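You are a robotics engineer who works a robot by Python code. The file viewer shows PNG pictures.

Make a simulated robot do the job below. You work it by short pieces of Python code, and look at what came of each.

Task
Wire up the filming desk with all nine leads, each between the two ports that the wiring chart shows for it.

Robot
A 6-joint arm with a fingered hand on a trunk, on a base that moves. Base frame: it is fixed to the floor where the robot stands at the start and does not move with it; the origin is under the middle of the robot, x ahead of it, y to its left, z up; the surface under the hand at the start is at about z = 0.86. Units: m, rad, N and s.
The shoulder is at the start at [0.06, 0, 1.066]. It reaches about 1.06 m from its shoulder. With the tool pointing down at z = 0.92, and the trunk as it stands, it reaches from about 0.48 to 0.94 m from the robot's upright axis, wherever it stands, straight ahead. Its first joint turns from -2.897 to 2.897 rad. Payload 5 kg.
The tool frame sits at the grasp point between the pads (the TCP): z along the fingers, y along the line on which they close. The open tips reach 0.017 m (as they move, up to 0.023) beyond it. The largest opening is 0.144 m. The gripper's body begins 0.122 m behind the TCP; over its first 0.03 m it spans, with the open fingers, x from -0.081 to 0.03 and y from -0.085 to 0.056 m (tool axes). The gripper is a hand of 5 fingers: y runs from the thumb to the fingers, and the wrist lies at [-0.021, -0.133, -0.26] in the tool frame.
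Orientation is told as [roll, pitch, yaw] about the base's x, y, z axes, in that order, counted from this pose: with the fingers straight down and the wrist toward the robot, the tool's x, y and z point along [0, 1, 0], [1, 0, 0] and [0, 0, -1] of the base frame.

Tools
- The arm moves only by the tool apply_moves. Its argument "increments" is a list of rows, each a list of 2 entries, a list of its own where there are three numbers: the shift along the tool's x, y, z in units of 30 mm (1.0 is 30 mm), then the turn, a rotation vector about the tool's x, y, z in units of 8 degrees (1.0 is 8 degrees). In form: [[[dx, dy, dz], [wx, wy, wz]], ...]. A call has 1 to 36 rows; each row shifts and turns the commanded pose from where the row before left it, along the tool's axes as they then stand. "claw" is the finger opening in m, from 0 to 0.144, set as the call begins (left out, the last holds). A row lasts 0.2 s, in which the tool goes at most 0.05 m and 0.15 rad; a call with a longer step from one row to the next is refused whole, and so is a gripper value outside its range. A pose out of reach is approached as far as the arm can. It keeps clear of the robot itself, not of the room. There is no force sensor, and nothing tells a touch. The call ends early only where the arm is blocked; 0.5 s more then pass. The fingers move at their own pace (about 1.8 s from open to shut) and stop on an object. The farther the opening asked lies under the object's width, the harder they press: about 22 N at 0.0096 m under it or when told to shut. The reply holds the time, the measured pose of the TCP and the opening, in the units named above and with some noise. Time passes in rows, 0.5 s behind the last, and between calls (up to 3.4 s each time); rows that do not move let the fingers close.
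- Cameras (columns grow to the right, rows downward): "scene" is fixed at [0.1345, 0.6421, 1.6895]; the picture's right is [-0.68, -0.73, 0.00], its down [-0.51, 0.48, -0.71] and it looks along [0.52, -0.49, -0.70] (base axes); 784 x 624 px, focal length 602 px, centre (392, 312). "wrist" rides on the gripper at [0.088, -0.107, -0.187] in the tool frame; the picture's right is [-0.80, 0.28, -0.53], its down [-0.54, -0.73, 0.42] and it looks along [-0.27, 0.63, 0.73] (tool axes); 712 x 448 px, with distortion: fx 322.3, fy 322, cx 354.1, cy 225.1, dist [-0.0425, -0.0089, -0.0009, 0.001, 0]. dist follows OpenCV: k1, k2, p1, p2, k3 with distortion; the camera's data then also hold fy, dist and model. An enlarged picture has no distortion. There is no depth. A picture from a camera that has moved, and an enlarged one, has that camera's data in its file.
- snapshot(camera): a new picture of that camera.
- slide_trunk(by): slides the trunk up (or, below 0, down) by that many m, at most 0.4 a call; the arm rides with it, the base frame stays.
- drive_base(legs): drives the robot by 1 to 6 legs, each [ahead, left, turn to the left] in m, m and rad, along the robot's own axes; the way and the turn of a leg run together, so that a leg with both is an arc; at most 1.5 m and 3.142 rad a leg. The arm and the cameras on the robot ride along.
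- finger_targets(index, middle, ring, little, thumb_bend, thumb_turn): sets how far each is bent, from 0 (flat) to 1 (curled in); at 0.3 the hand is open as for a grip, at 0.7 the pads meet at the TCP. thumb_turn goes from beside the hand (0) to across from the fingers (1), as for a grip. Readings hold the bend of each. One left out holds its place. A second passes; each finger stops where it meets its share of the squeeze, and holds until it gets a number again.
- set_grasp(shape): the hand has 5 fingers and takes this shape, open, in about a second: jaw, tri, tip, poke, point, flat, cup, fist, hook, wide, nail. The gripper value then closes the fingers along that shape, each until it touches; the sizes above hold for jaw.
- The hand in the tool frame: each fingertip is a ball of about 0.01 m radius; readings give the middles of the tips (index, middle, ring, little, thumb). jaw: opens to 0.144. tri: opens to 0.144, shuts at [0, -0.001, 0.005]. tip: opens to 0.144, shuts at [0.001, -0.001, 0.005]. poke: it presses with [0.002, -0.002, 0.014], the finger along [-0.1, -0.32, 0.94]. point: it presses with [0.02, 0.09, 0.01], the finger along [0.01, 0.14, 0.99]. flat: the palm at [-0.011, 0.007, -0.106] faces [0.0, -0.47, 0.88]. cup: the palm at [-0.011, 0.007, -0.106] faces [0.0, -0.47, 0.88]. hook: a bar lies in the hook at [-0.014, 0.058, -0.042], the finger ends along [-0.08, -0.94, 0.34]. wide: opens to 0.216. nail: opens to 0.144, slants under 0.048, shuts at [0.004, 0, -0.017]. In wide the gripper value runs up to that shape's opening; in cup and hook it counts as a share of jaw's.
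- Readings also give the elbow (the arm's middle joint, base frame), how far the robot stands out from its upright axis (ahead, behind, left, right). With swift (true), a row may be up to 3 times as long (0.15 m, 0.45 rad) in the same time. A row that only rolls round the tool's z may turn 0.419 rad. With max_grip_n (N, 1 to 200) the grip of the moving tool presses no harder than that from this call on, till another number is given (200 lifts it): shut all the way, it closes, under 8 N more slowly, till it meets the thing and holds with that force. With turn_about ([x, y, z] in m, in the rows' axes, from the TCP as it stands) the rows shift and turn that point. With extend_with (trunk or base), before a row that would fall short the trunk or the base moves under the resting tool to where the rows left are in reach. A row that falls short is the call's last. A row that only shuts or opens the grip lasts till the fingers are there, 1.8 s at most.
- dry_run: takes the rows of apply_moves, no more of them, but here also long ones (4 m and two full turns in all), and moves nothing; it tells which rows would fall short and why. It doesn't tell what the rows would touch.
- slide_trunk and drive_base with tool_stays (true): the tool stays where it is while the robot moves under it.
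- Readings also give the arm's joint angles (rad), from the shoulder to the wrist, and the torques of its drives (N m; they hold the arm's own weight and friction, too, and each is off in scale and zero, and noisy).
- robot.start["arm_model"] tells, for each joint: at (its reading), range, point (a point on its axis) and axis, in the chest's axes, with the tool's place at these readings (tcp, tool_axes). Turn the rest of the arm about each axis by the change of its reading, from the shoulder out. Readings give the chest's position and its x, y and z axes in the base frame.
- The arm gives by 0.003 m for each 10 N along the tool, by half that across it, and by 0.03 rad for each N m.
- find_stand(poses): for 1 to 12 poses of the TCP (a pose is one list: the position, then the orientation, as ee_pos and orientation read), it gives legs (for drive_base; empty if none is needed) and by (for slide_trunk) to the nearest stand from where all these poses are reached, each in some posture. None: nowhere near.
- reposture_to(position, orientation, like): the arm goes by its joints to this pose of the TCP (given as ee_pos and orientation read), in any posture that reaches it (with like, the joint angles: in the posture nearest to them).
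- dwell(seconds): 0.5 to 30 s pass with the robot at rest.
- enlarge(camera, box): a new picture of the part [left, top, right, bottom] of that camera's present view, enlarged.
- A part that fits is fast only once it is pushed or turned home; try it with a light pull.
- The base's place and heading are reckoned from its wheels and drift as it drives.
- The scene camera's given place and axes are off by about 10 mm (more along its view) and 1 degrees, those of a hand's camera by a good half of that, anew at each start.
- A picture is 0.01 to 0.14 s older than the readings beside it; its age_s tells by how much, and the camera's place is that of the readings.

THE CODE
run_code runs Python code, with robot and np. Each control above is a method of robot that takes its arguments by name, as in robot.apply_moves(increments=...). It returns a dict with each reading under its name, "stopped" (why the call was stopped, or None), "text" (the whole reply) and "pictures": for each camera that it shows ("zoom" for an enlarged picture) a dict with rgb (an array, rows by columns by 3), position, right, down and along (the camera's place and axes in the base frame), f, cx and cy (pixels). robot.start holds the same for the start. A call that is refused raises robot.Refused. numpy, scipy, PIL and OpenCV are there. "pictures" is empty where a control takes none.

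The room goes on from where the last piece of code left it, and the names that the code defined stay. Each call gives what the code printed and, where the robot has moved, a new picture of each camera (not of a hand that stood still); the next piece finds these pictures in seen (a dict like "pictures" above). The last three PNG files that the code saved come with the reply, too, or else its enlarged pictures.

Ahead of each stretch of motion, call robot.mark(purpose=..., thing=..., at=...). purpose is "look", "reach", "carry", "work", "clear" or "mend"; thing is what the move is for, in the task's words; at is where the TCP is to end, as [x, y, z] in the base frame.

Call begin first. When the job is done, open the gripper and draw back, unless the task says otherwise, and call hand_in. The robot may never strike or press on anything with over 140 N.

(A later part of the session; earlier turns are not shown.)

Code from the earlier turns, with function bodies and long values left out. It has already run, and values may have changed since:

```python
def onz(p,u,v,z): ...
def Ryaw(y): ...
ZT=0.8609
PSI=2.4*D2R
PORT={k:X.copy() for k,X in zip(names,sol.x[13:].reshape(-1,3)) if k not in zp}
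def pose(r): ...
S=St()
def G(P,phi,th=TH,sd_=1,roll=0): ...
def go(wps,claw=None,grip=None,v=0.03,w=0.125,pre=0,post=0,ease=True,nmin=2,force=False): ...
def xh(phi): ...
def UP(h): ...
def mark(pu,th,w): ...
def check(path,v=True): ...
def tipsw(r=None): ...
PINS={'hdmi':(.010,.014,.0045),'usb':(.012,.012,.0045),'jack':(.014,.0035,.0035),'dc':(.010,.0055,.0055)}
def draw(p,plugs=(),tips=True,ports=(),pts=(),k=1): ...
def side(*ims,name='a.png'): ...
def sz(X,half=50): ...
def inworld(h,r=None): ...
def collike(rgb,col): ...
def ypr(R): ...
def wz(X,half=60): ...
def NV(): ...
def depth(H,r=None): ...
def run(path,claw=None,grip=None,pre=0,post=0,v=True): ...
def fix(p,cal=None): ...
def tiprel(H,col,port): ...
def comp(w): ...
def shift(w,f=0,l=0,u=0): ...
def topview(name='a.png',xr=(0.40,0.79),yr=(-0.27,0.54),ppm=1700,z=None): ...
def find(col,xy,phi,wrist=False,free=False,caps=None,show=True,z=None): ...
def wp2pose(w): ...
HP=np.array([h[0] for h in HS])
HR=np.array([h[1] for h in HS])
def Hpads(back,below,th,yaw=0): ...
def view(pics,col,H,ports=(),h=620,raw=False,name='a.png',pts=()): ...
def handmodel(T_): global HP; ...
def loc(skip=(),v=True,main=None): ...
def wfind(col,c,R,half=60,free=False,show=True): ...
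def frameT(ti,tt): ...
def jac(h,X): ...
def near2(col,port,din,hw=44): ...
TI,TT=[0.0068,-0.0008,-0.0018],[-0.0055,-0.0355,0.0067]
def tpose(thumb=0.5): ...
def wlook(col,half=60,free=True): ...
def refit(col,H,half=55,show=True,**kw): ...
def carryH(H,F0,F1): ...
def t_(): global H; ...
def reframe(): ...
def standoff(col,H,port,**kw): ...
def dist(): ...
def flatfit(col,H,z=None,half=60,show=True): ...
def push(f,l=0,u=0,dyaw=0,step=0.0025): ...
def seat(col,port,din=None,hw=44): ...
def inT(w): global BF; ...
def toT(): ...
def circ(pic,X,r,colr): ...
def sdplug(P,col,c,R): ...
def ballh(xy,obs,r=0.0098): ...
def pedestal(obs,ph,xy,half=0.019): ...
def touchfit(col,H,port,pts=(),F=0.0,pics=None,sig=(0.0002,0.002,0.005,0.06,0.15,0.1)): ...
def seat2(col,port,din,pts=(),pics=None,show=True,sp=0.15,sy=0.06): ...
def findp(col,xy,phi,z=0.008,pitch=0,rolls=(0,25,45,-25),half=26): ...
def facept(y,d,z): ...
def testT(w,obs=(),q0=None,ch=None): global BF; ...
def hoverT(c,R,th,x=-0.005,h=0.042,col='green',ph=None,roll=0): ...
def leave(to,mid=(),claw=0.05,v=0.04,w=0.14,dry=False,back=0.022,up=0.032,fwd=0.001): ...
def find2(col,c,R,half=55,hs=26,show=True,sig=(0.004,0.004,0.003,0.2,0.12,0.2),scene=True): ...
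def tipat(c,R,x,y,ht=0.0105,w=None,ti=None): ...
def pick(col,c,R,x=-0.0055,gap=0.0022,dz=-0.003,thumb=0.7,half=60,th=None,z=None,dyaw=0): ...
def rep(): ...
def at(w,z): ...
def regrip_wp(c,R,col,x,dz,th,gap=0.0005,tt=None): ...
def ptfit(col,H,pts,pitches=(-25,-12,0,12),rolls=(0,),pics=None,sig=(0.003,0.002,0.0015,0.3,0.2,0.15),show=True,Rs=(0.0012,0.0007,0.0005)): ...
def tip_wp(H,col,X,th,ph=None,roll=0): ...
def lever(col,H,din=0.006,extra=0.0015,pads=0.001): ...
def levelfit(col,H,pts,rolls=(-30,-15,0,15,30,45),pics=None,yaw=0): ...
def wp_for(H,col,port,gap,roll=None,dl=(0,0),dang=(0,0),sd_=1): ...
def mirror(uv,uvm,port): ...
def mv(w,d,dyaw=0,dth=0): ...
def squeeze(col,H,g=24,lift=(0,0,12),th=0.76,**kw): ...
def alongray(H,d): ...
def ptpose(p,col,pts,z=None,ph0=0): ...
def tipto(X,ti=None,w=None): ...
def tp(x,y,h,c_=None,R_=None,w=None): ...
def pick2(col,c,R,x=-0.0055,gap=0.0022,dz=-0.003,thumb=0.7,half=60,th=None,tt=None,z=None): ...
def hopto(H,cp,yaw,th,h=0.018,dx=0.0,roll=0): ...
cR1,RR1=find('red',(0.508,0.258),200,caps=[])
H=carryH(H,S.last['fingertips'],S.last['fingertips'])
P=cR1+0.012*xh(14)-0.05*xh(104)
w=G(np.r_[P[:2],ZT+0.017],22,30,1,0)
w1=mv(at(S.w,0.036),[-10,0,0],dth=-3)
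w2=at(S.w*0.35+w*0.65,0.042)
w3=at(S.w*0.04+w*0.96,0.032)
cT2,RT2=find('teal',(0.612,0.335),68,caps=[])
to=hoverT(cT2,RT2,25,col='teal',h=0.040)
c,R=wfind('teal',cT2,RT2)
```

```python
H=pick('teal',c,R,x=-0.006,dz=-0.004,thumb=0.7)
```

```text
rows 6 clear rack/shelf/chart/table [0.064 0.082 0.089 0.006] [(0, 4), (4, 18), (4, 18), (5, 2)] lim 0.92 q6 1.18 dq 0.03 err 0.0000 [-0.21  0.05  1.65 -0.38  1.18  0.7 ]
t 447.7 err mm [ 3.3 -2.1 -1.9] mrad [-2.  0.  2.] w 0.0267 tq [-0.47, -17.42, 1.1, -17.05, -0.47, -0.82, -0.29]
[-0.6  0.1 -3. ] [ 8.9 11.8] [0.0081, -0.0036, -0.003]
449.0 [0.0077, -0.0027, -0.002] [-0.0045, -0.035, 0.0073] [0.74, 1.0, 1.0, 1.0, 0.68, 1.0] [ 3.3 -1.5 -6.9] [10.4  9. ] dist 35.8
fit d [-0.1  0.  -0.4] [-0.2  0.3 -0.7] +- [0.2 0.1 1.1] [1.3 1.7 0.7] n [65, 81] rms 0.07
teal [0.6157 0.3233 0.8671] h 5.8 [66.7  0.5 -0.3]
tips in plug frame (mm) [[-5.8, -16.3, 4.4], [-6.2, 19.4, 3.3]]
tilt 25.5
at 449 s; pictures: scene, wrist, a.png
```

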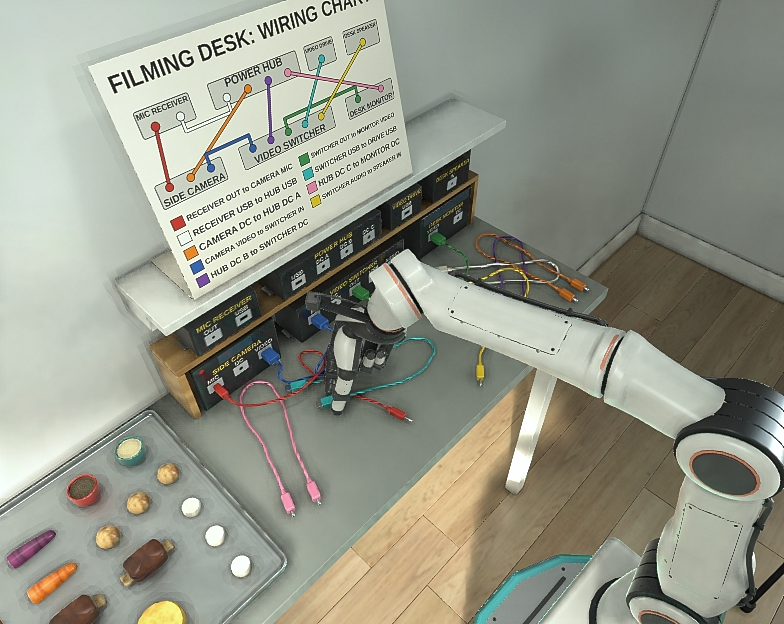

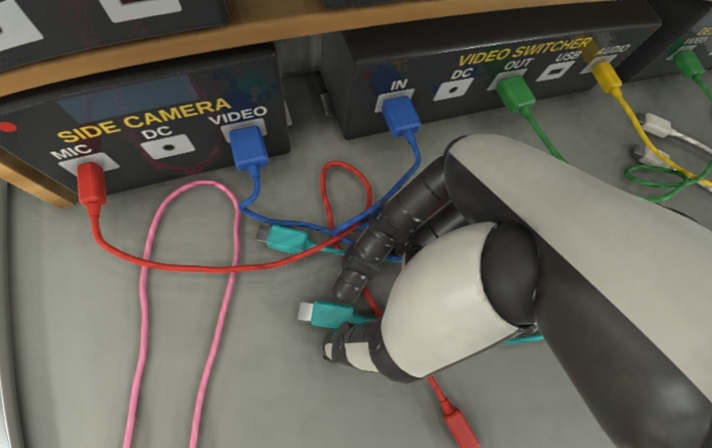

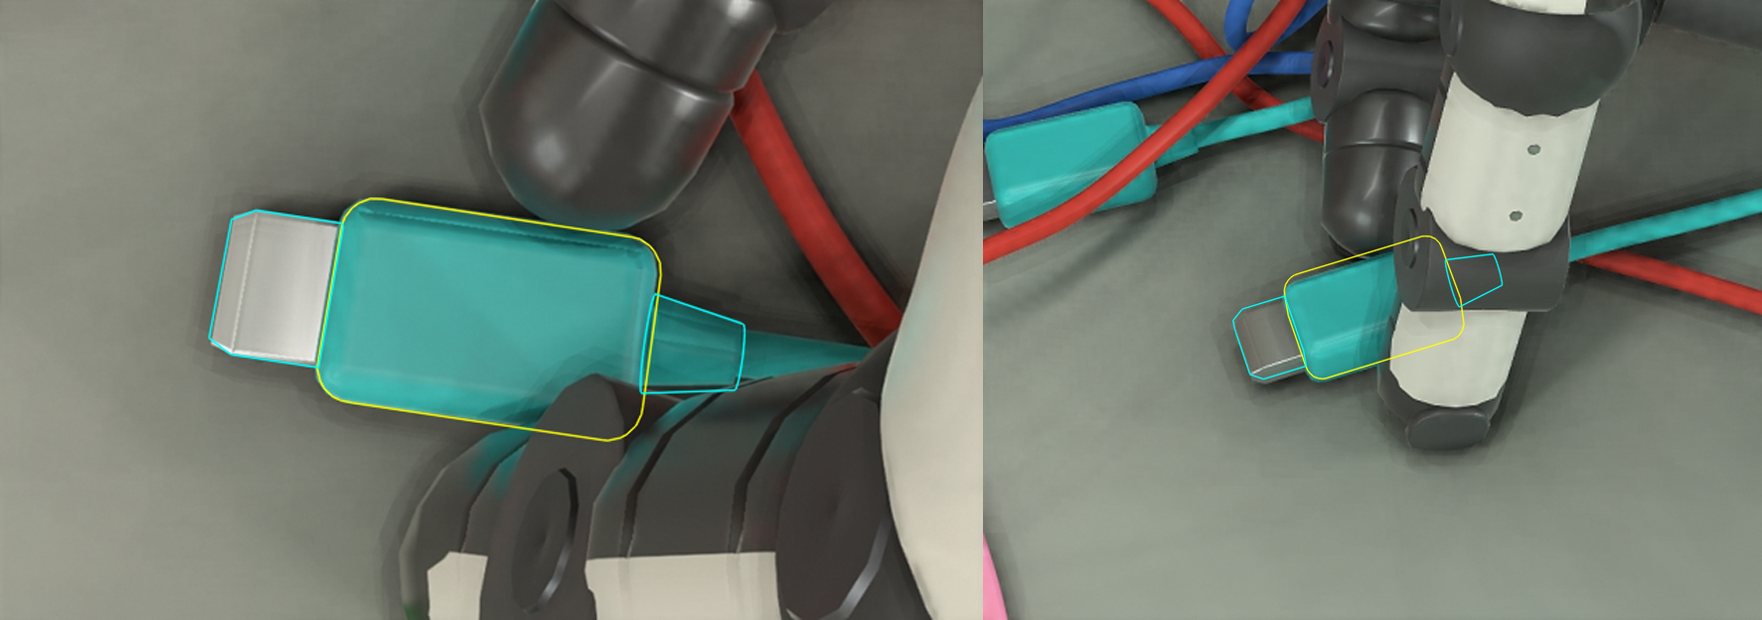

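```python
reframe();pz=sz(np.array([0.59,0.286,ZT+0.002]),30);q=fix(pz);lk=collike(pz['rgb'],'red')
vv,uu=np.nonzero(lk>0.6);Pw=np.array([onz(q,u+.5,v+.5,ZT+0.002) for u,v in zip(uu[::20],vv[::20])]);m=(Pw[:,0]>0.565)&(Pw[:,0]<0.615)&(Pw[:,1]<0.305);k=np.polyfit(Pw[m,0],Pw[m,1],1);print(k,np.degrees(np.arctan(k[0])),m.sum(),np.std(np.polyval(k,Pw[m,0])-Pw[m,1]))
cp=np.array([0.592,np.polyval(k,0.592),0]);w=hopto(H,cp,46,30,h=0.0105);print(S.w,w);mark('work',S.thing,w)
wc=w.copy();wc[:2]+=(S.p-pose(S.last)[0])[:2]*0.7;w0=S.w.copy()
path=[mv(w0,[0,0,3.5]),at(w0,0.017),at(w0*0.7+wc*0.3,0.025),at(w0*0.3+wc*0.7,0.026),at(w0*0.04+wc*0.96,0.023),at(wc,0.016),at(wc,0.011),at(wc,0.008)];check(path)
r=run(path);rep();H=flatfit('teal',Hpads(0.006,0.001,30),z=0.010)
```

```text
[ 0.5113 -0.0198] 27.081217121309443 454 0.0015101062276505215
[ 0.6097  0.3203  0.87   67.3501 25.2818  1.     -2.3617] [ 0.592   0.2829  0.8717 46.6635 30.      1.      0.    ]
rows 8 clear rack/shelf/chart/table [0.068 0.082 0.09  0.001] [(0, 4), (0, 18), (0, 18), (7, 9)] lim 0.75 q6 1.15 dq 0.15 err 0.0000 [-0.18 -0.09  1.82 -0.44  1.15  1.1 ]
t 451.4 err mm [ 1.  -4.1  3.9] mrad [ 3. -4. -2.] w 0.0183 tq [-1.14, -9.68, 0.33, -12.89, -0.39, -0.32, -0.67]
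451.4 [0.0078, -0.0008, -0.0017] [-0.0063, -0.0301, 0.0065] [0.74, 1.0, 1.0, 1.0, 0.7, 1.0] F [  2.4   2.5 -14.2] h [11.   9.9] dist 33.5 0.0183
fit d [ 0.1 -0.2 -0.5] [0.1 0.2 0.7] +- [0.2 0.2 1. ] [1.7 1.6 0.6] n [80, 80] rms 0.1
teal [0.5975 0.2821 0.8704] h 9.2 [51.2  0.3 -0.1]
tips in plug frame (mm) [[-7.0, -16.0, 1.7], [-7.0, 17.6, 0.8]]
tilt 30.6
at 451 s; pictures: scene, wrist, a.png
```

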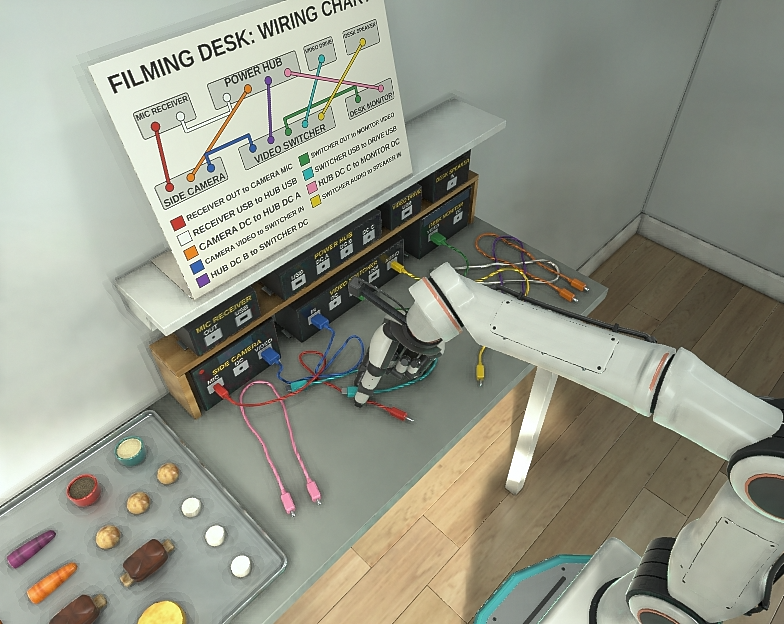

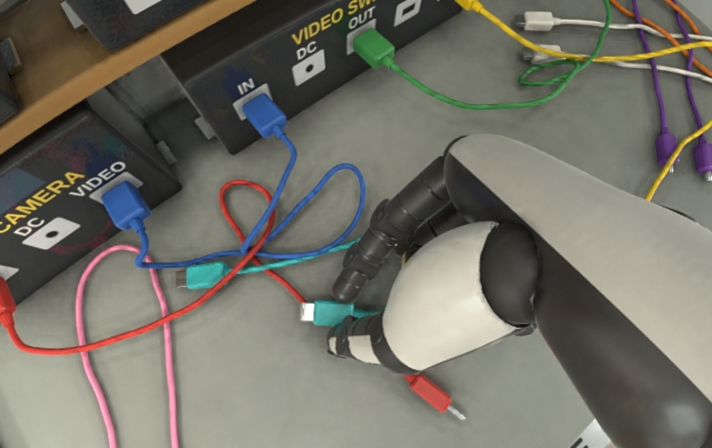

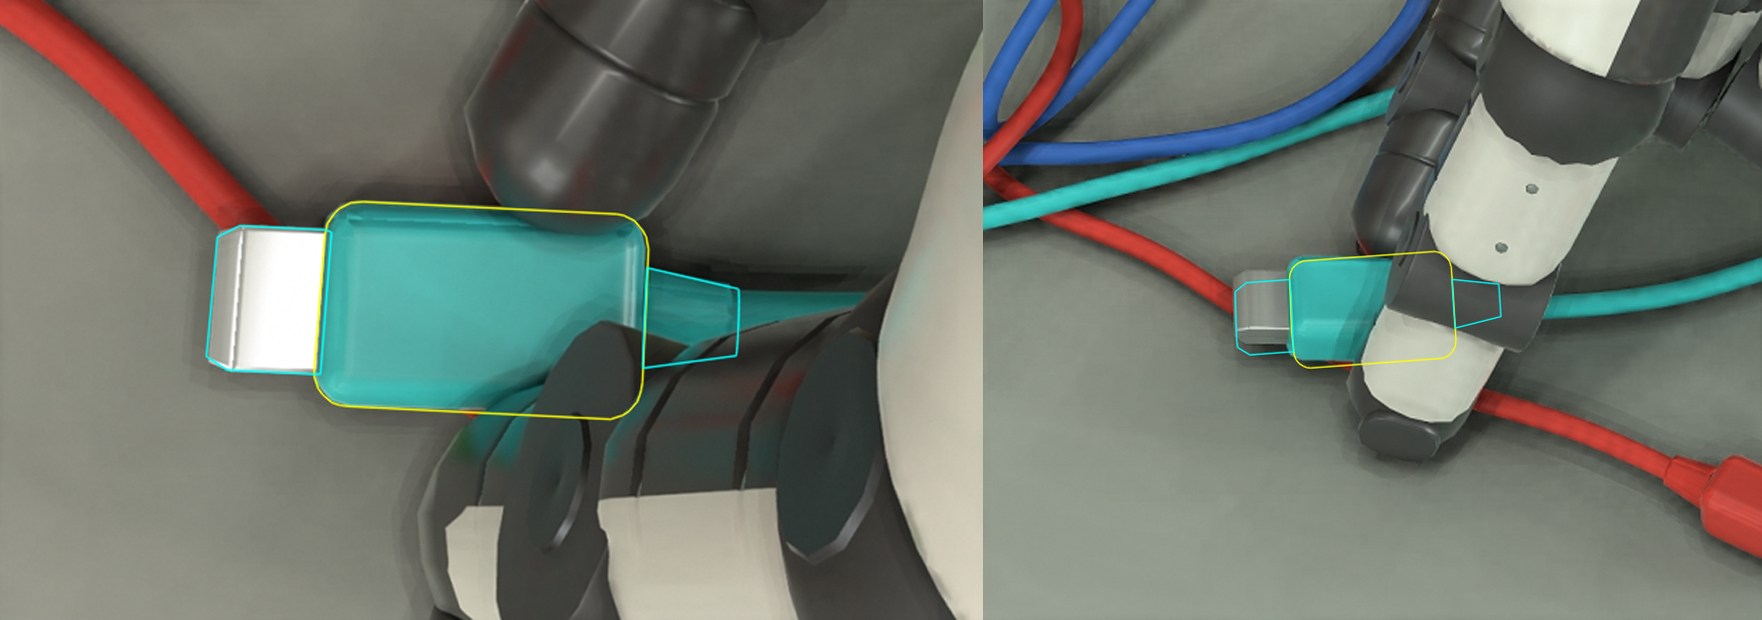

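```python
cR1,RR1=find('red',cR1[:2],194,caps=[],show=False);reframe();yw=ypr(RR1)[0]+180
w=hopto(H,cR1,yw+4,42,h=0.018,dx=0.001);print(S.w,w);mark('work',S.thing,w)
wc=w.copy();wc[:2]+=np.array([-0.001,0.002]);w0=S.w.copy()
path=[at(w0,0.016),at(w0*0.93+wc*0.07,0.028),at(w0*0.7+wc*0.3,0.036),at(w0*0.42+wc*0.58,0.038),at(w0*0.17+wc*0.83,0.037),at(w0*0.03+wc*0.97,0.033),at(wc,0.027),at(wc,0.0225),at(wc,0.0195),at(wc,0.018)];check(path)
r=run(path);rep();H=flatfit('teal',Hpads(0.007,0.0,42),z=0.0185)
```

```text
red [0.5186 0.2597 0.8675] [-163.1   -0.     0.1] d 0.231
[ 0.5915  0.2812  0.8678 51.302  31.1961  1.     -1.6743] [ 0.5195  0.2601  0.8792 20.5306 42.      1.      0.    ]
rows 10 clear rack/shelf/chart/table [ 0.117  0.103  0.111 -0.002] [(0, 3), (0, 18), (0, 18), (9, 11)] lim 0.42 q6 1.17 dq 0.23 err 0.0000 [-0.34 -0.42  2.14 -0.72  1.17  1.92]
Traceback (most recent call last):
  File "code287", line 5, in <module>
    r=run(path);rep();H=flatfit('teal',Hpads(0.007,0.0,42),z=0.0185)
  File "code42", line 26, in run
    r=robot.apply_moves(increments=rows_of(ch),**kw);upd(r)
Refused: row 4 steps farther than a row can; nothing moved
at 451 s; pictures: scene, wrist, 1339_zoom.png
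```

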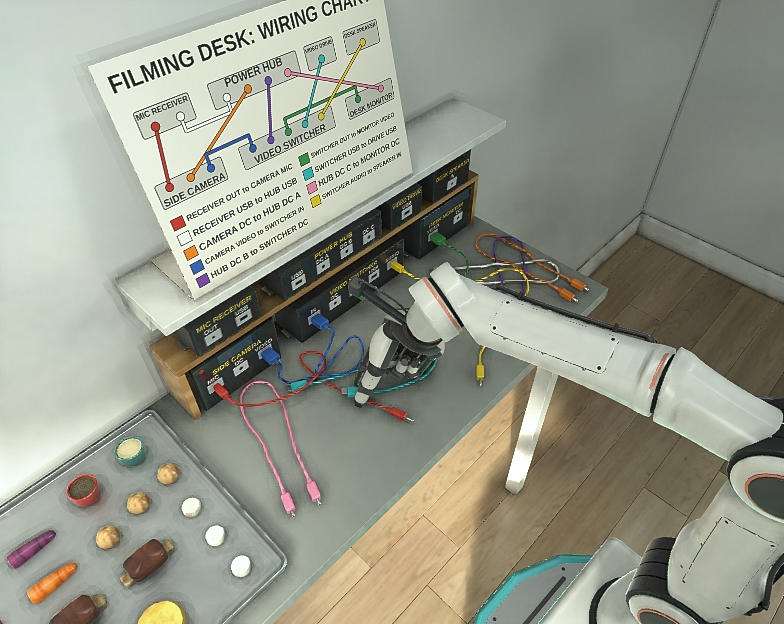

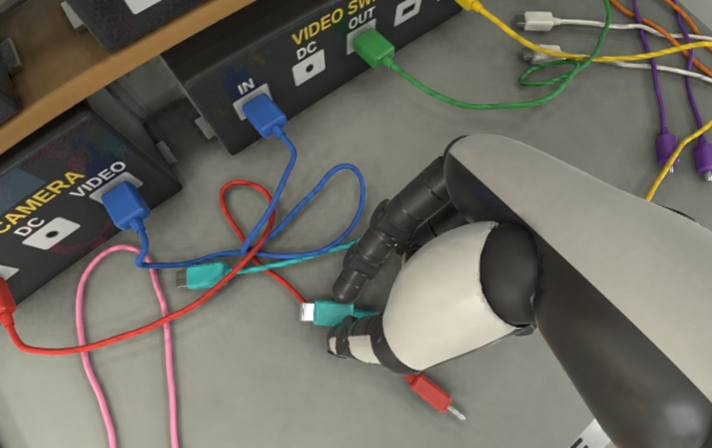

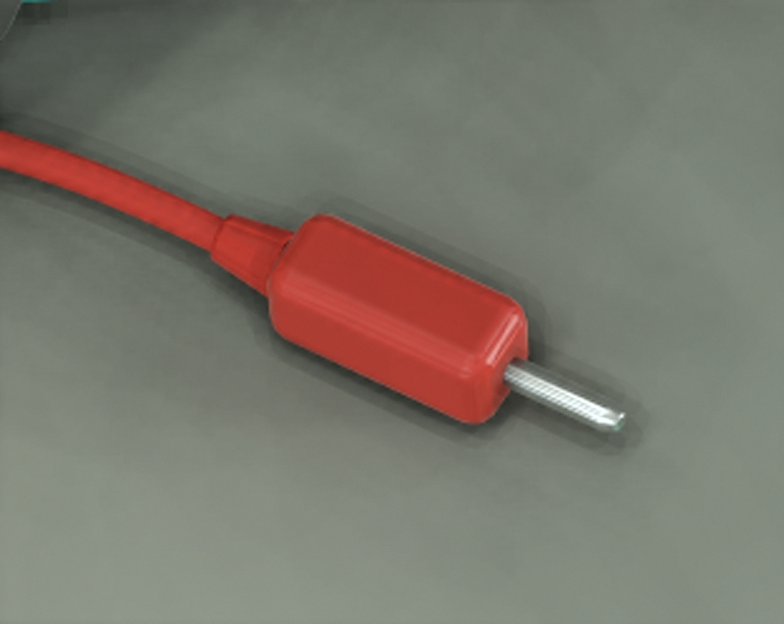

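```python
path=[at(w0,0.016),at(w0*0.94+wc*0.06,0.028)]+[at(w0*(1-f)+wc*f,z) for f,z in((0.26,0.036),(0.48,0.039),(0.70,0.039),(0.89,0.037),(0.98,0.034),(1,0.032))];check(path)
r=run(path);rep();reframe();H=refit('teal',H,pitches=(-8,0,8),show=False);cR1,RR1=find('red',cR1[:2],196,show=False);c,R=inworld(H)
pics=[wz(c,60),sz(c-UP(0.01),34)];side(*[draw(p,[('teal',c,R),('red',cR1,RR1)],tips=False) for p in pics]);print(((tipsw()[[0,4]]-cR1)@RR1*1000).round(1))
```

```text
rows 8 clear rack/shelf/chart/table [0.117 0.103 0.111 0.01 ] [(0, 3), (0, 18), (0, 18), (0, 9)] lim 0.46 q6 1.18 dq 0.19 err 0.0000 [-0.34 -0.42  2.11 -0.72  1.21  1.89]
t 454.0 err mm [ 2.6 -1.7 -2.5] mrad [-3. -4. -1.] w 0.0183 tq [-0.13, -7.83, 0.49, -18.3, -1.51, -1.43, -0.31]
454.0 [0.0077, -0.0024, -0.0026] [-0.0082, -0.0292, 0.0072] [0.74, 1.0, 1.0, 1.0, 0.7, 1.0] F [ 12.8  -2.1 -10.8] h [30.9 27.5] dist 32.7 0.0183
starts [(0.93, [27.5, -8.7, -1.0]), (0.91, [27.5, -8.7, -0.8]), (0.83, [27.4, -5.6, -0.2])]
plug [0.5267 0.2626 0.8909] [27.5 -8.7 -1. ] tilt in hand 34.1
tips in plug frame (mm) [[-8.0, -14.8, 2.2], [-5.3, 17.6, -1.0]]
red [0.5183 0.2597 0.8675] [-165.5    0.    -0. ] d 0.231
[[ -4.1  15.5  24.6]
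 [  0.  -16.7  21.3]]
at 454 s; pictures: scene, wrist, a.png
```

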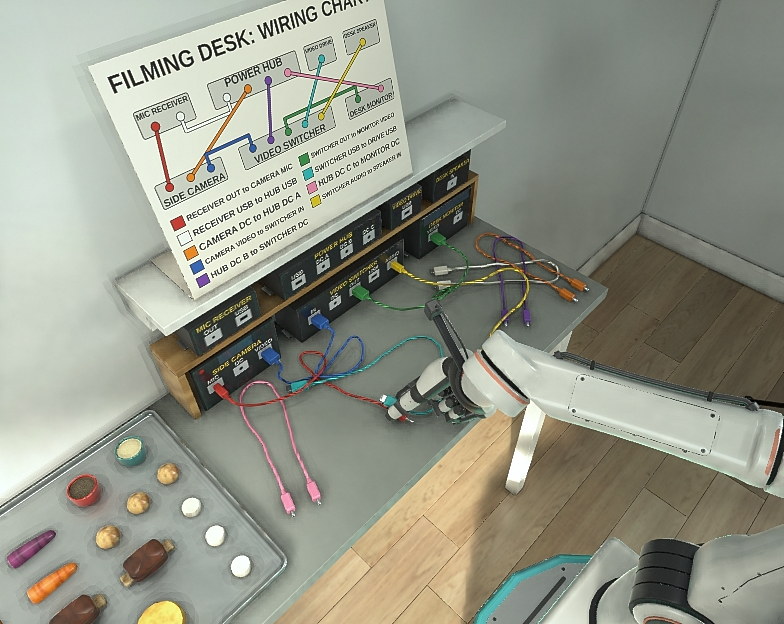

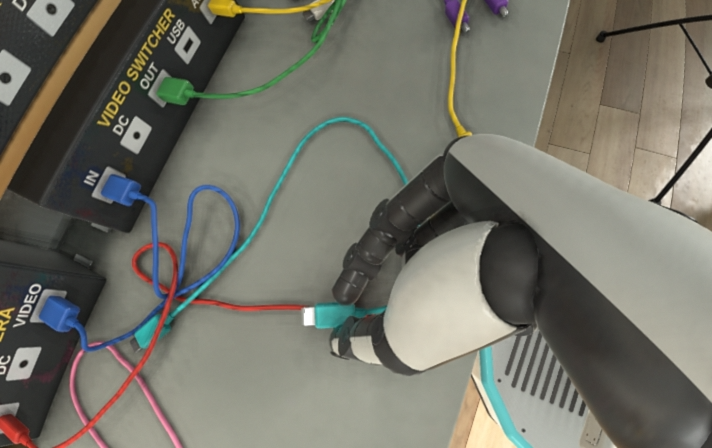

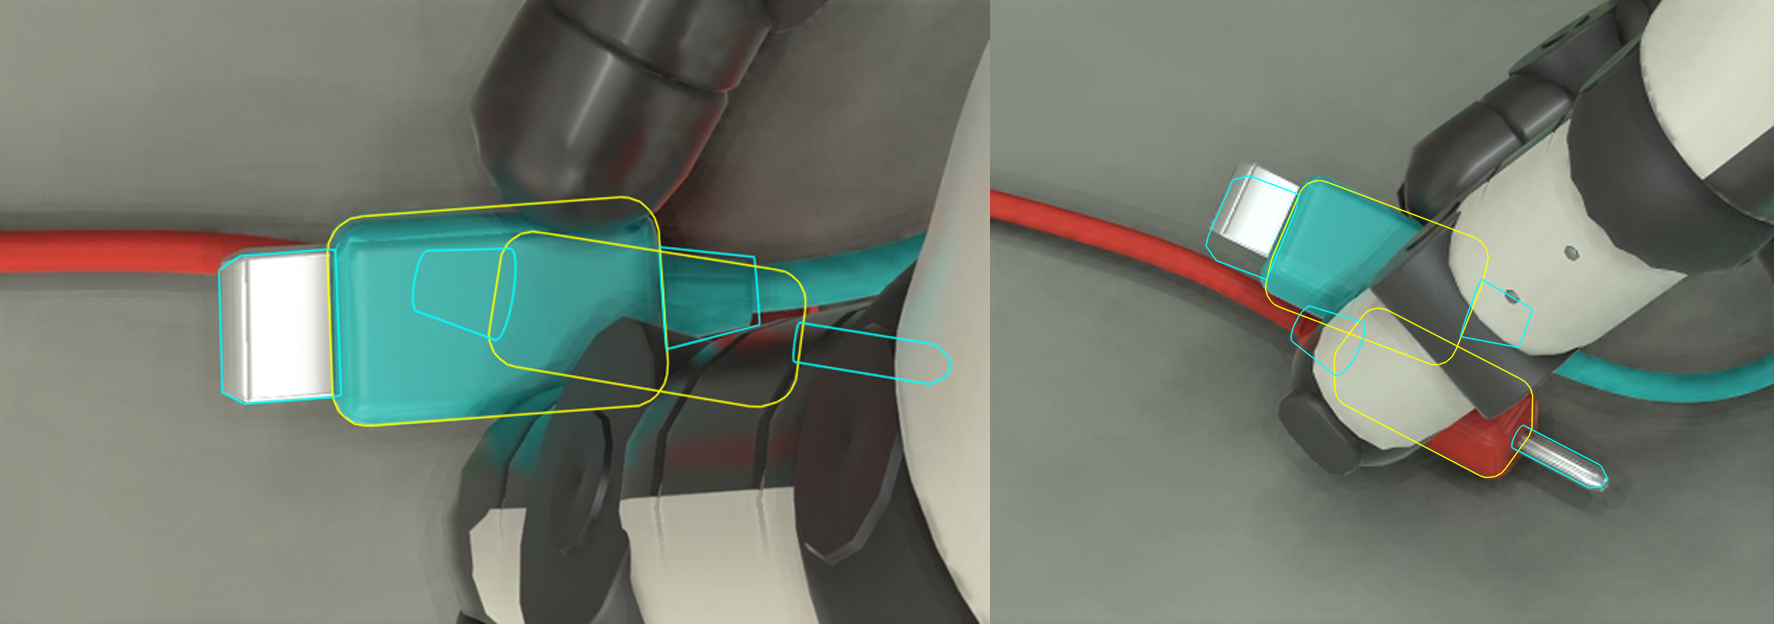

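```python
print(S.w);w=hopto(H,cR1,21,42.5,h=0.018,dx=0.002,roll=0);wc=comp(w);wc[2]=w[2];print(wc);w0=S.w.copy()
path=[at(w0*0.5+wc*0.5,0.029),at(wc,0.0245),at(wc,0.021),at(wc,0.019),at(wc,0.0182)];check(path);S.h0=S.last
r=run(path);rep();H=flatfit('teal',Hpads(0.007,0.0,42),z=0.0185)
```

```text
[ 0.5176  0.2625  0.8929 21.8209 43.2943  1.     -5.6766]
[ 0.5176  0.2621  0.8792 15.5422 42.3101  1.      0.2017]
rows 5 clear rack/shelf/chart/table [ 0.215  0.208  0.213 -0.005] [(0, 0), (4, 18), (4, 18), (4, 11)] lim 0.46 q6 1.23 dq 0.04 err 0.0000 [-0.32 -0.4   2.11 -0.66  1.23  1.97]
t 455.5 err mm [ 1.8 -2.5 -1.2] mrad [-4. -7. -0.] w 0.0154 tq [-0.76, -7.07, 1.06, -16.83, -1.32, -1.0, -0.4]
455.5 [0.0078, -0.0041, -0.0027] [-0.0068, -0.0282, 0.0073] [0.74, 1.0, 1.0, 1.0, 0.7, 1.0] F [-1.1  0.4 -2. ] h [18. 17.] dist 29.9 0.0154
fit d [-0.4 -0.6 -0.4] [0.9 0.2 3.9] +- [0.4 0.2 1.1] [1.4 1.6 0.9] n [50, 71] rms 0.09
teal [0.5254 0.2614 0.8792] h 17.9 [21.4  0.2  1.1]
tips in plug frame (mm) [[-7.5, -14.5, 0.4], [-3.9, 15.1, -1.2]]
tilt 42.9
at 456 s; pictures: scene, wrist, a.png
```

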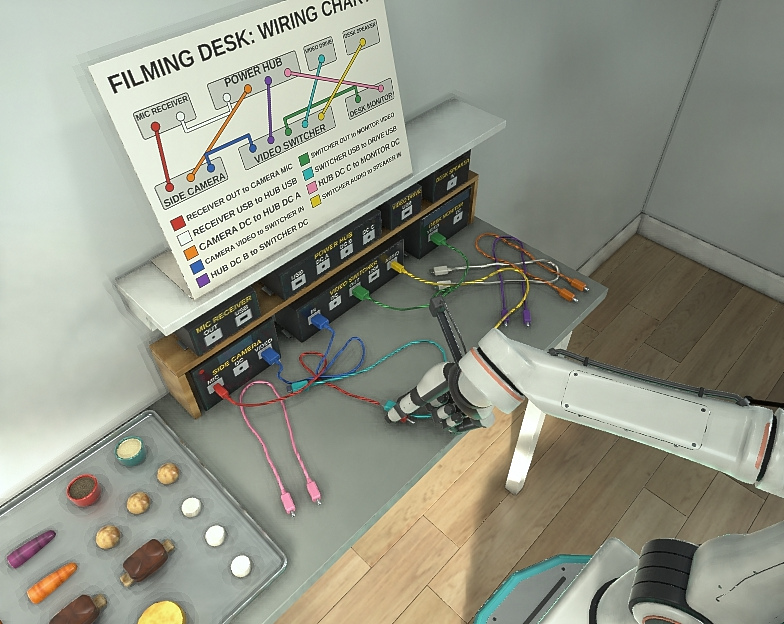

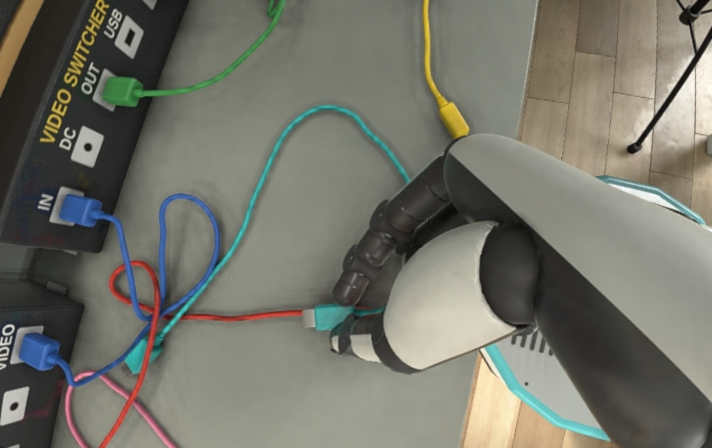

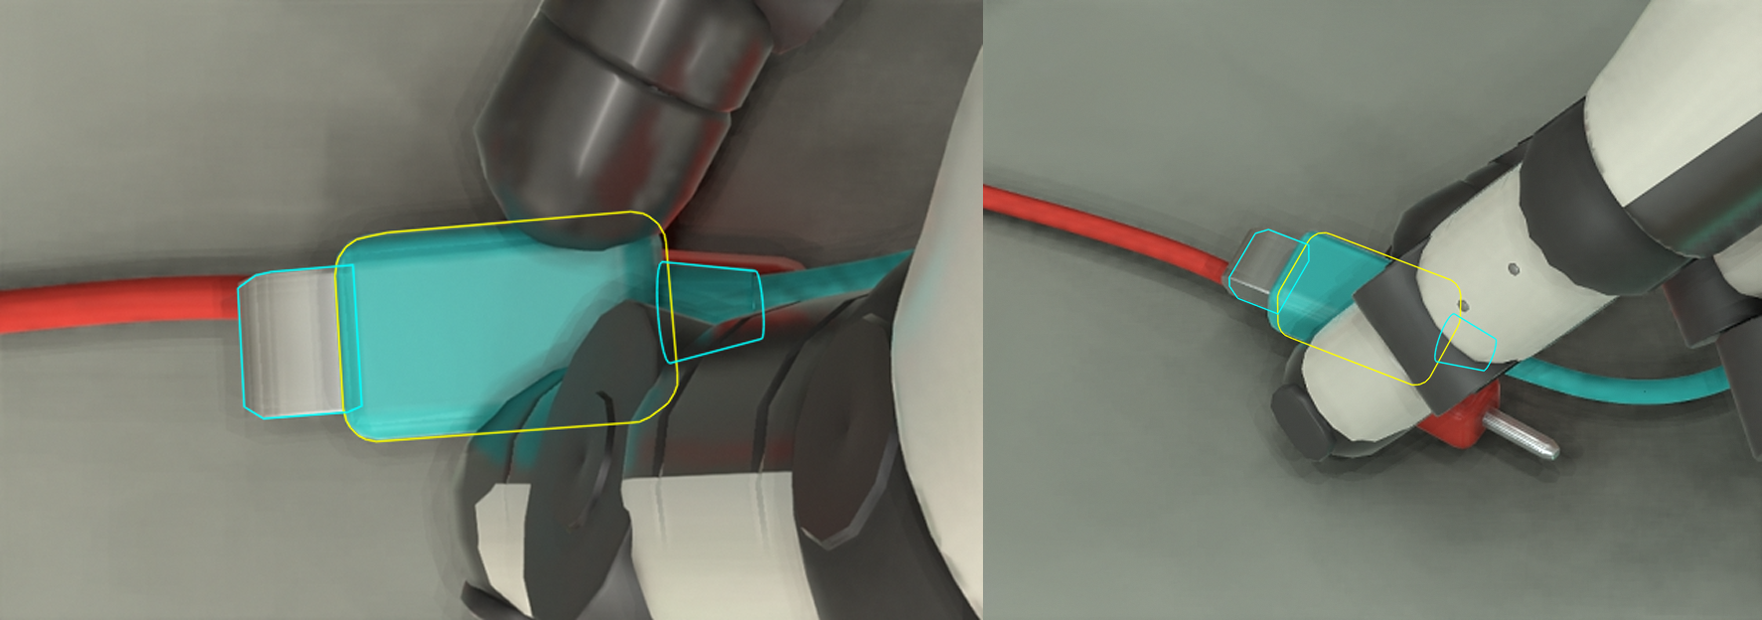

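```python
mark('carry',S.thing,mv(S.w,[0,0,14]));H=squeeze('teal',H,g=24,lift=(3,-2,15),th=0.76)
```

```text
t 456.4 err mm [ 2.5 -2.7 -1.7] mrad [-5. -6.  1.] w 0.0154 tq [-0.2, -8.6, 0.78, -17.58, -1.45, -1.23, -0.23]
456.4 [0.0067, -0.0032, -0.0034] [-0.0082, -0.0268, 0.0075] [0.74, 1.0, 1.0, 1.0, 0.7, 1.0] F [-1.2 -0.3  0. ] h [32.  29.9] dist 30.0 0.0154
457.2 [0.009, 0.0078, 0.0035] [-0.0073, -0.0166, 0.0056] [0.71, 1.0, 1.0, 1.0, 0.7, 1.0] F [-1.5  0.2  1.2] h [22.3 26.1] dist 29.4 0.0139
starts [(0.66, [37.0, -1.1, 9.6]), (0.68, [36.8, 2.0, 10.5])]
plug [0.5295 0.2537 0.8875] [36.8  2.  10.5] tilt in hand 44.7
tips in plug frame (mm) [[-8.6, -16.5, -1.2], [-3.8, 12.5, -2.6]]
at 457 s; pictures: scene, wrist, a.png
```

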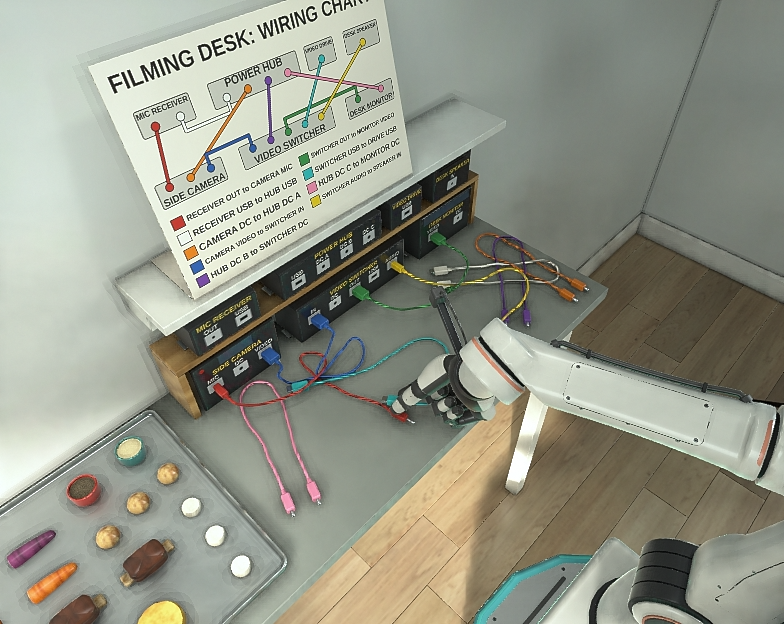

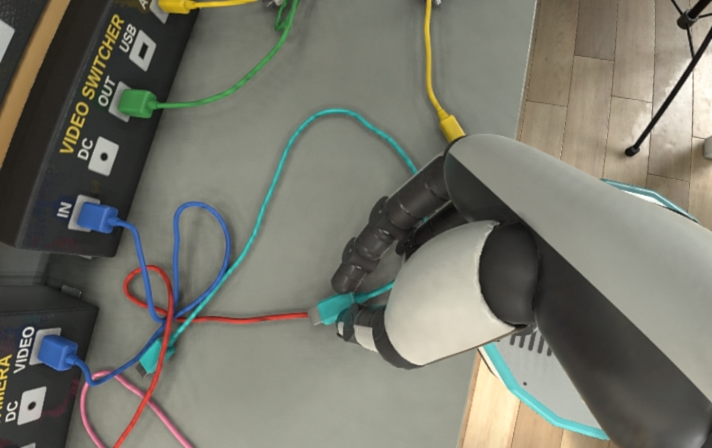

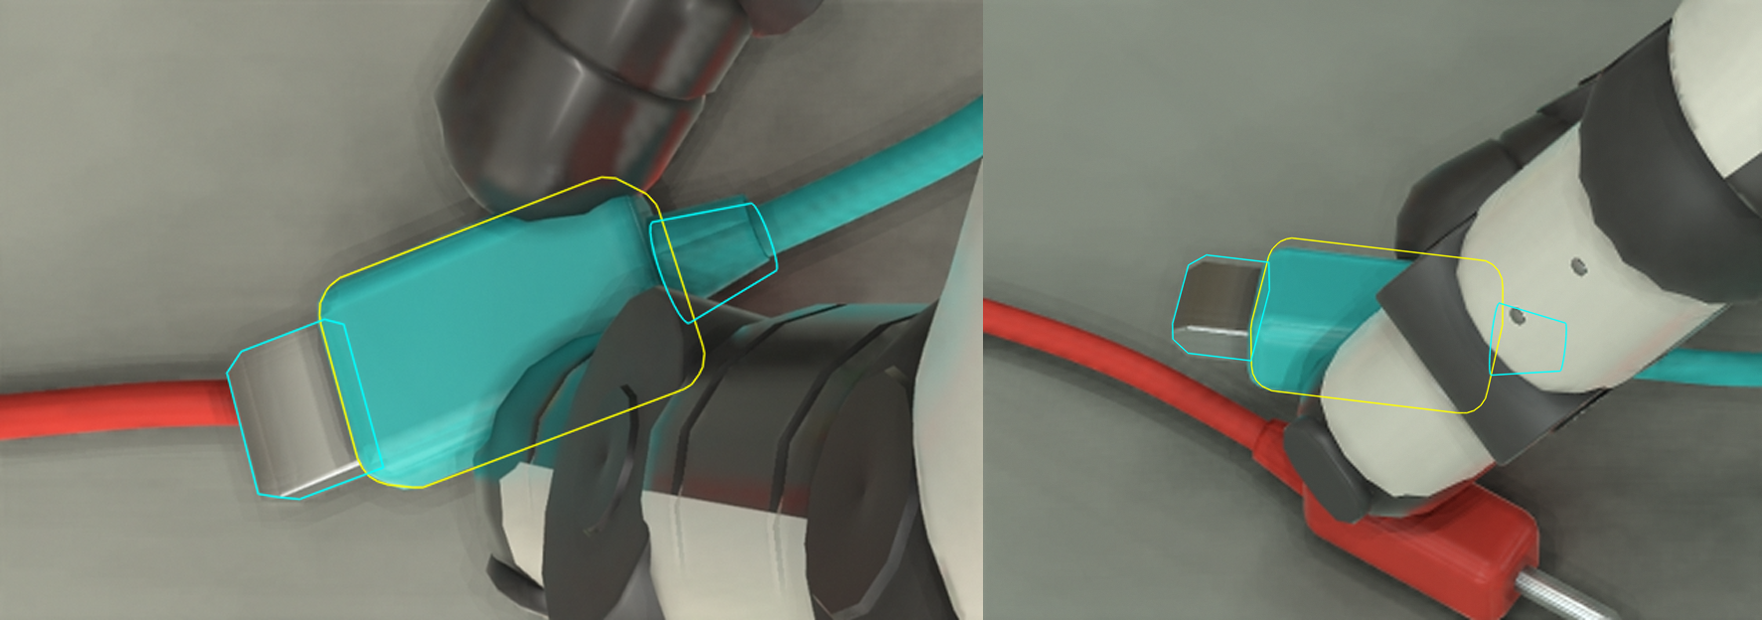

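```python
pics=S.pics;reframe()
pts=[((-22,0,0),(757,228)),((21.8,6,2.25),(282,496)),((21.8,-6,2.25),(243,352)),((21.8,6,2.25),(1187,327)),((21.8,-6,2.25),(1207,258))]
H=ptfit('teal',H,pts,pitches=(-6,0,6),sig=(0.003,0.003,0.003,0.3,0.2,0.2))
w=wp_for(H,'teal','sw_usb',-0.0095);print(S.w,w);check([w]*4)
PL_={}
def seated(port,col):
    L=0.014;return (col,PORT[port]-L*NV(),Ryaw(PSI))
def obsclear(w,obs):
    p,R=wp2pose(w);P=p+HP@R.T;return [(o[0],round(float((sdplug(P,*o)-HR).min()),4),int((sdplug(P,*o)-HR).argmin())) for o in obs]
print(obsclear(w,[seated('sw_out','green'),seated('sw_aud','yellow')]))
```

```text
[(0.42, np.float64(51.5), 1.0), (0.41, np.float64(51.6), 0.9), (0.41, np.float64(51.6), 0.9)]
plug [0.5295 0.2532 0.8885] [37.9  6.1 11.5] tilt 51.5
tips in plug frame (mm) [[-8.2, -16.4, -2.7], [-3.1, 12.5, -4.1]]
[ 0.523   0.2512  0.8872 26.8816 43.6966  1.      7.9405] [ 0.737   0.0925  0.904  -7.6043 51.9923  1.     -2.6989]
rows 4 clear rack/shelf/chart/table [0.005 0.037 0.046 0.019] [(0, 1), (0, 18), (0, 18), (0, 13)] lim 0.54 q6 1.35 dq 0.58 err 0.0000 [-0.15  0.19  1.54 -1.08  1.35  2.46]
[('green', 0.0014, 5), ('yellow', 0.0048, 3)]
at 457 s; pictures: a.png
```

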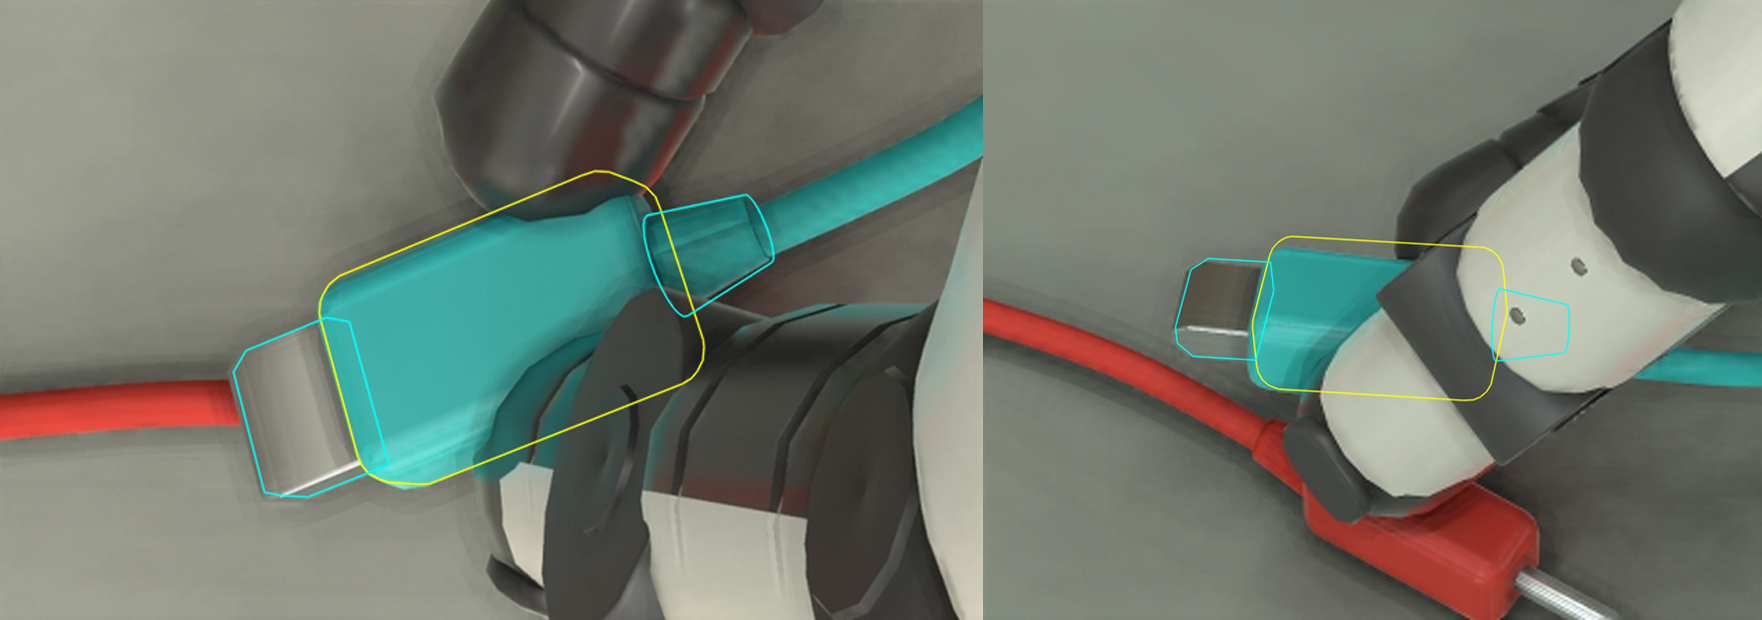

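```python
PINS['usb']=(0.0098,0.012,0.0045)
w=wp_for(H,'teal','sw_usb',0.013);mark('carry',S.thing,w)
w1=at(S.w*0.85+w*0.15,0.055);w2=at(S.w*0.4+w*0.6,0.075);w3=shift(w,-0.022,0.002,0.012)
r=go([w1,w2,w3,w],v=0.035);rep()
loc(main='sw_usb');c,R=inworld(H);print(tiprel(H,'teal','sw_usb'));view([wz(c+0.008*NV(),58),sz(c+0.008*NV(),22)],'teal',H,['sw_usb'],h=700)
```

```text
rows 10 clear rack/shelf/chart/table [0.027 0.059 0.068 0.019] [(9, 1), (9, 18), (9, 18), (9, 13)] lim 0.52 q6 1.29 dq 0.11 err 0.0000 [-0.16  0.13  1.62 -1.08  1.34  2.48]
t 460.4 err mm [ 2.3 -3.4 -1.4] mrad [ 1. -3. -1.] w 0.0139 tq [-0.24, -20.6, 0.2, -17.02, -2.59, -1.02, -0.25]
460.4 [0.0073, 0.0065, 0.0031] [-0.0073, -0.0166, 0.0056] [0.71, 1.0, 1.0, 1.0, 0.7, 1.0] F [-10.5   1.5  10.4] h [41.7 40.7] dist 27.4 0.0139
loc d [0.3 0.3 1.1] [3. 1. 1.] +- [0.1 0.1 0.2] {'sw_out': 0.04, 'sw_usb': 0.01, 'sw_aud': 0.03, 'hub_c': 0.06, 'drv_usb': 0.01, 'spk_in': 0.02, 'mon_vid': 0.01}
(array([-10.45,  -3.17,  -0.26]), array([ 2.4, -0.1,  0.2]))
at 460 s; pictures: scene, wrist, a.png
```

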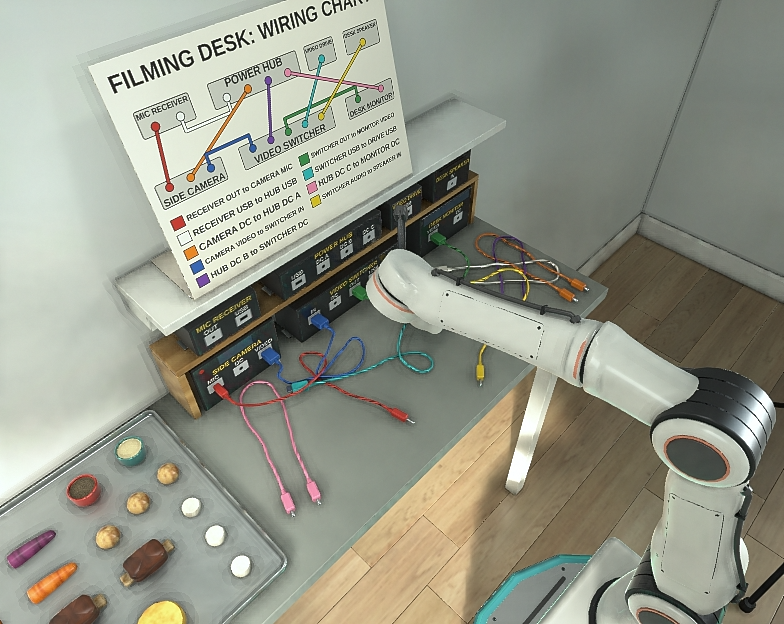

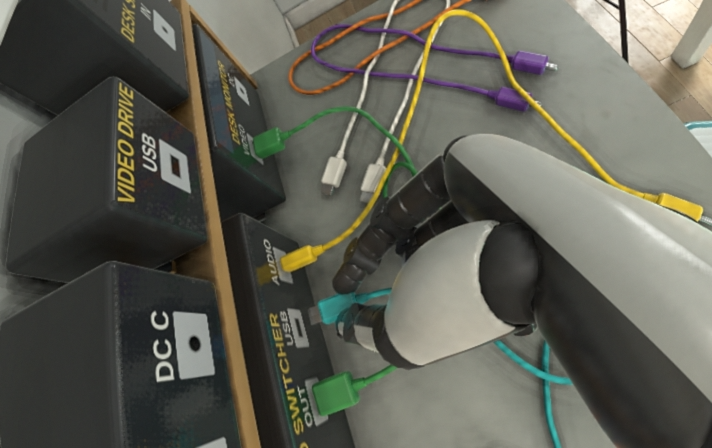

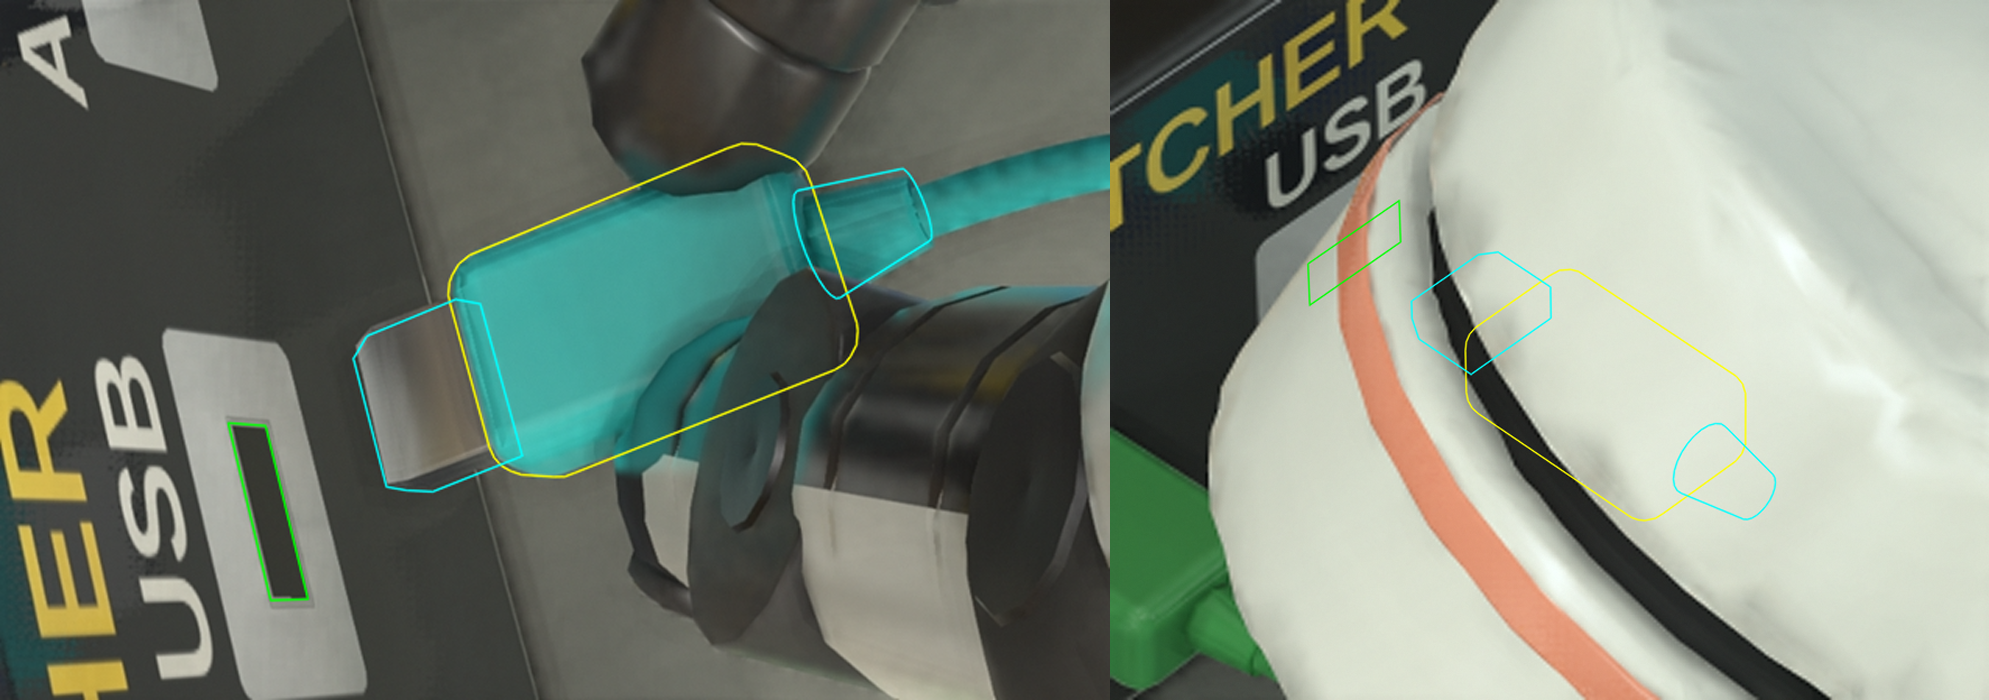

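```python
pics=S.pics[:1]
pts=[((-22,0,0),(917,206)),((22.3,6,2.25),(405,483)),((22.3,-6,2.25),(371,330)),((22.3,6,-2.25),(430,488))]
H1=ptfit('teal',H,pts,pitches=(-6,0,6),pics=pics,sig=(0.003,0.003,0.003,0.3,0.2,0.2),show=False);print(tiprel(H1,'teal','sw_usb'))
def symH(H,bias=0.0005):
    "slide the fit along the line of sight till the pads sink equally"
    F=np.array(S.last['fingertips']);f=lambda H:((F[[0,4]]-H[0])@H[1])[:,1].mean()-bias
    a=f(H);b=f(alongray(H,0.001));return alongray(H,-a/(b-a)*0.001)
H2=symH(H1);depth(H2);print(tiprel(H2,'teal','sw_usb'));view(pics,'teal',H1,['sw_usb'],h=700,name='b.png');view(pics,'teal',H2,['sw_usb'],h=700)
```

```text
[(0.61, np.float64(51.9), 0.6), (0.61, np.float64(52.0), 0.6), (0.61, np.float64(52.1), 0.6)]
plug [0.7229 0.0901 0.9048] [1.7 0.2 3.3] tilt 51.9
tips in plug frame (mm) [[-8.9, -13.9, -0.1], [-3.7, 12.9, -2.6]]
(array([-10.03,  -4.  ,  -2.63]), array([1.7, 0.2, 3.3]))
tips in plug frame (mm) [[-10.3, -12.9, 3.8], [-5.0, 13.9, 1.3]]
(array([-8.69, -4.79, -6.54]), array([1.7, 0.2, 3.3]))
at 460 s; pictures: b.png, a.png
```

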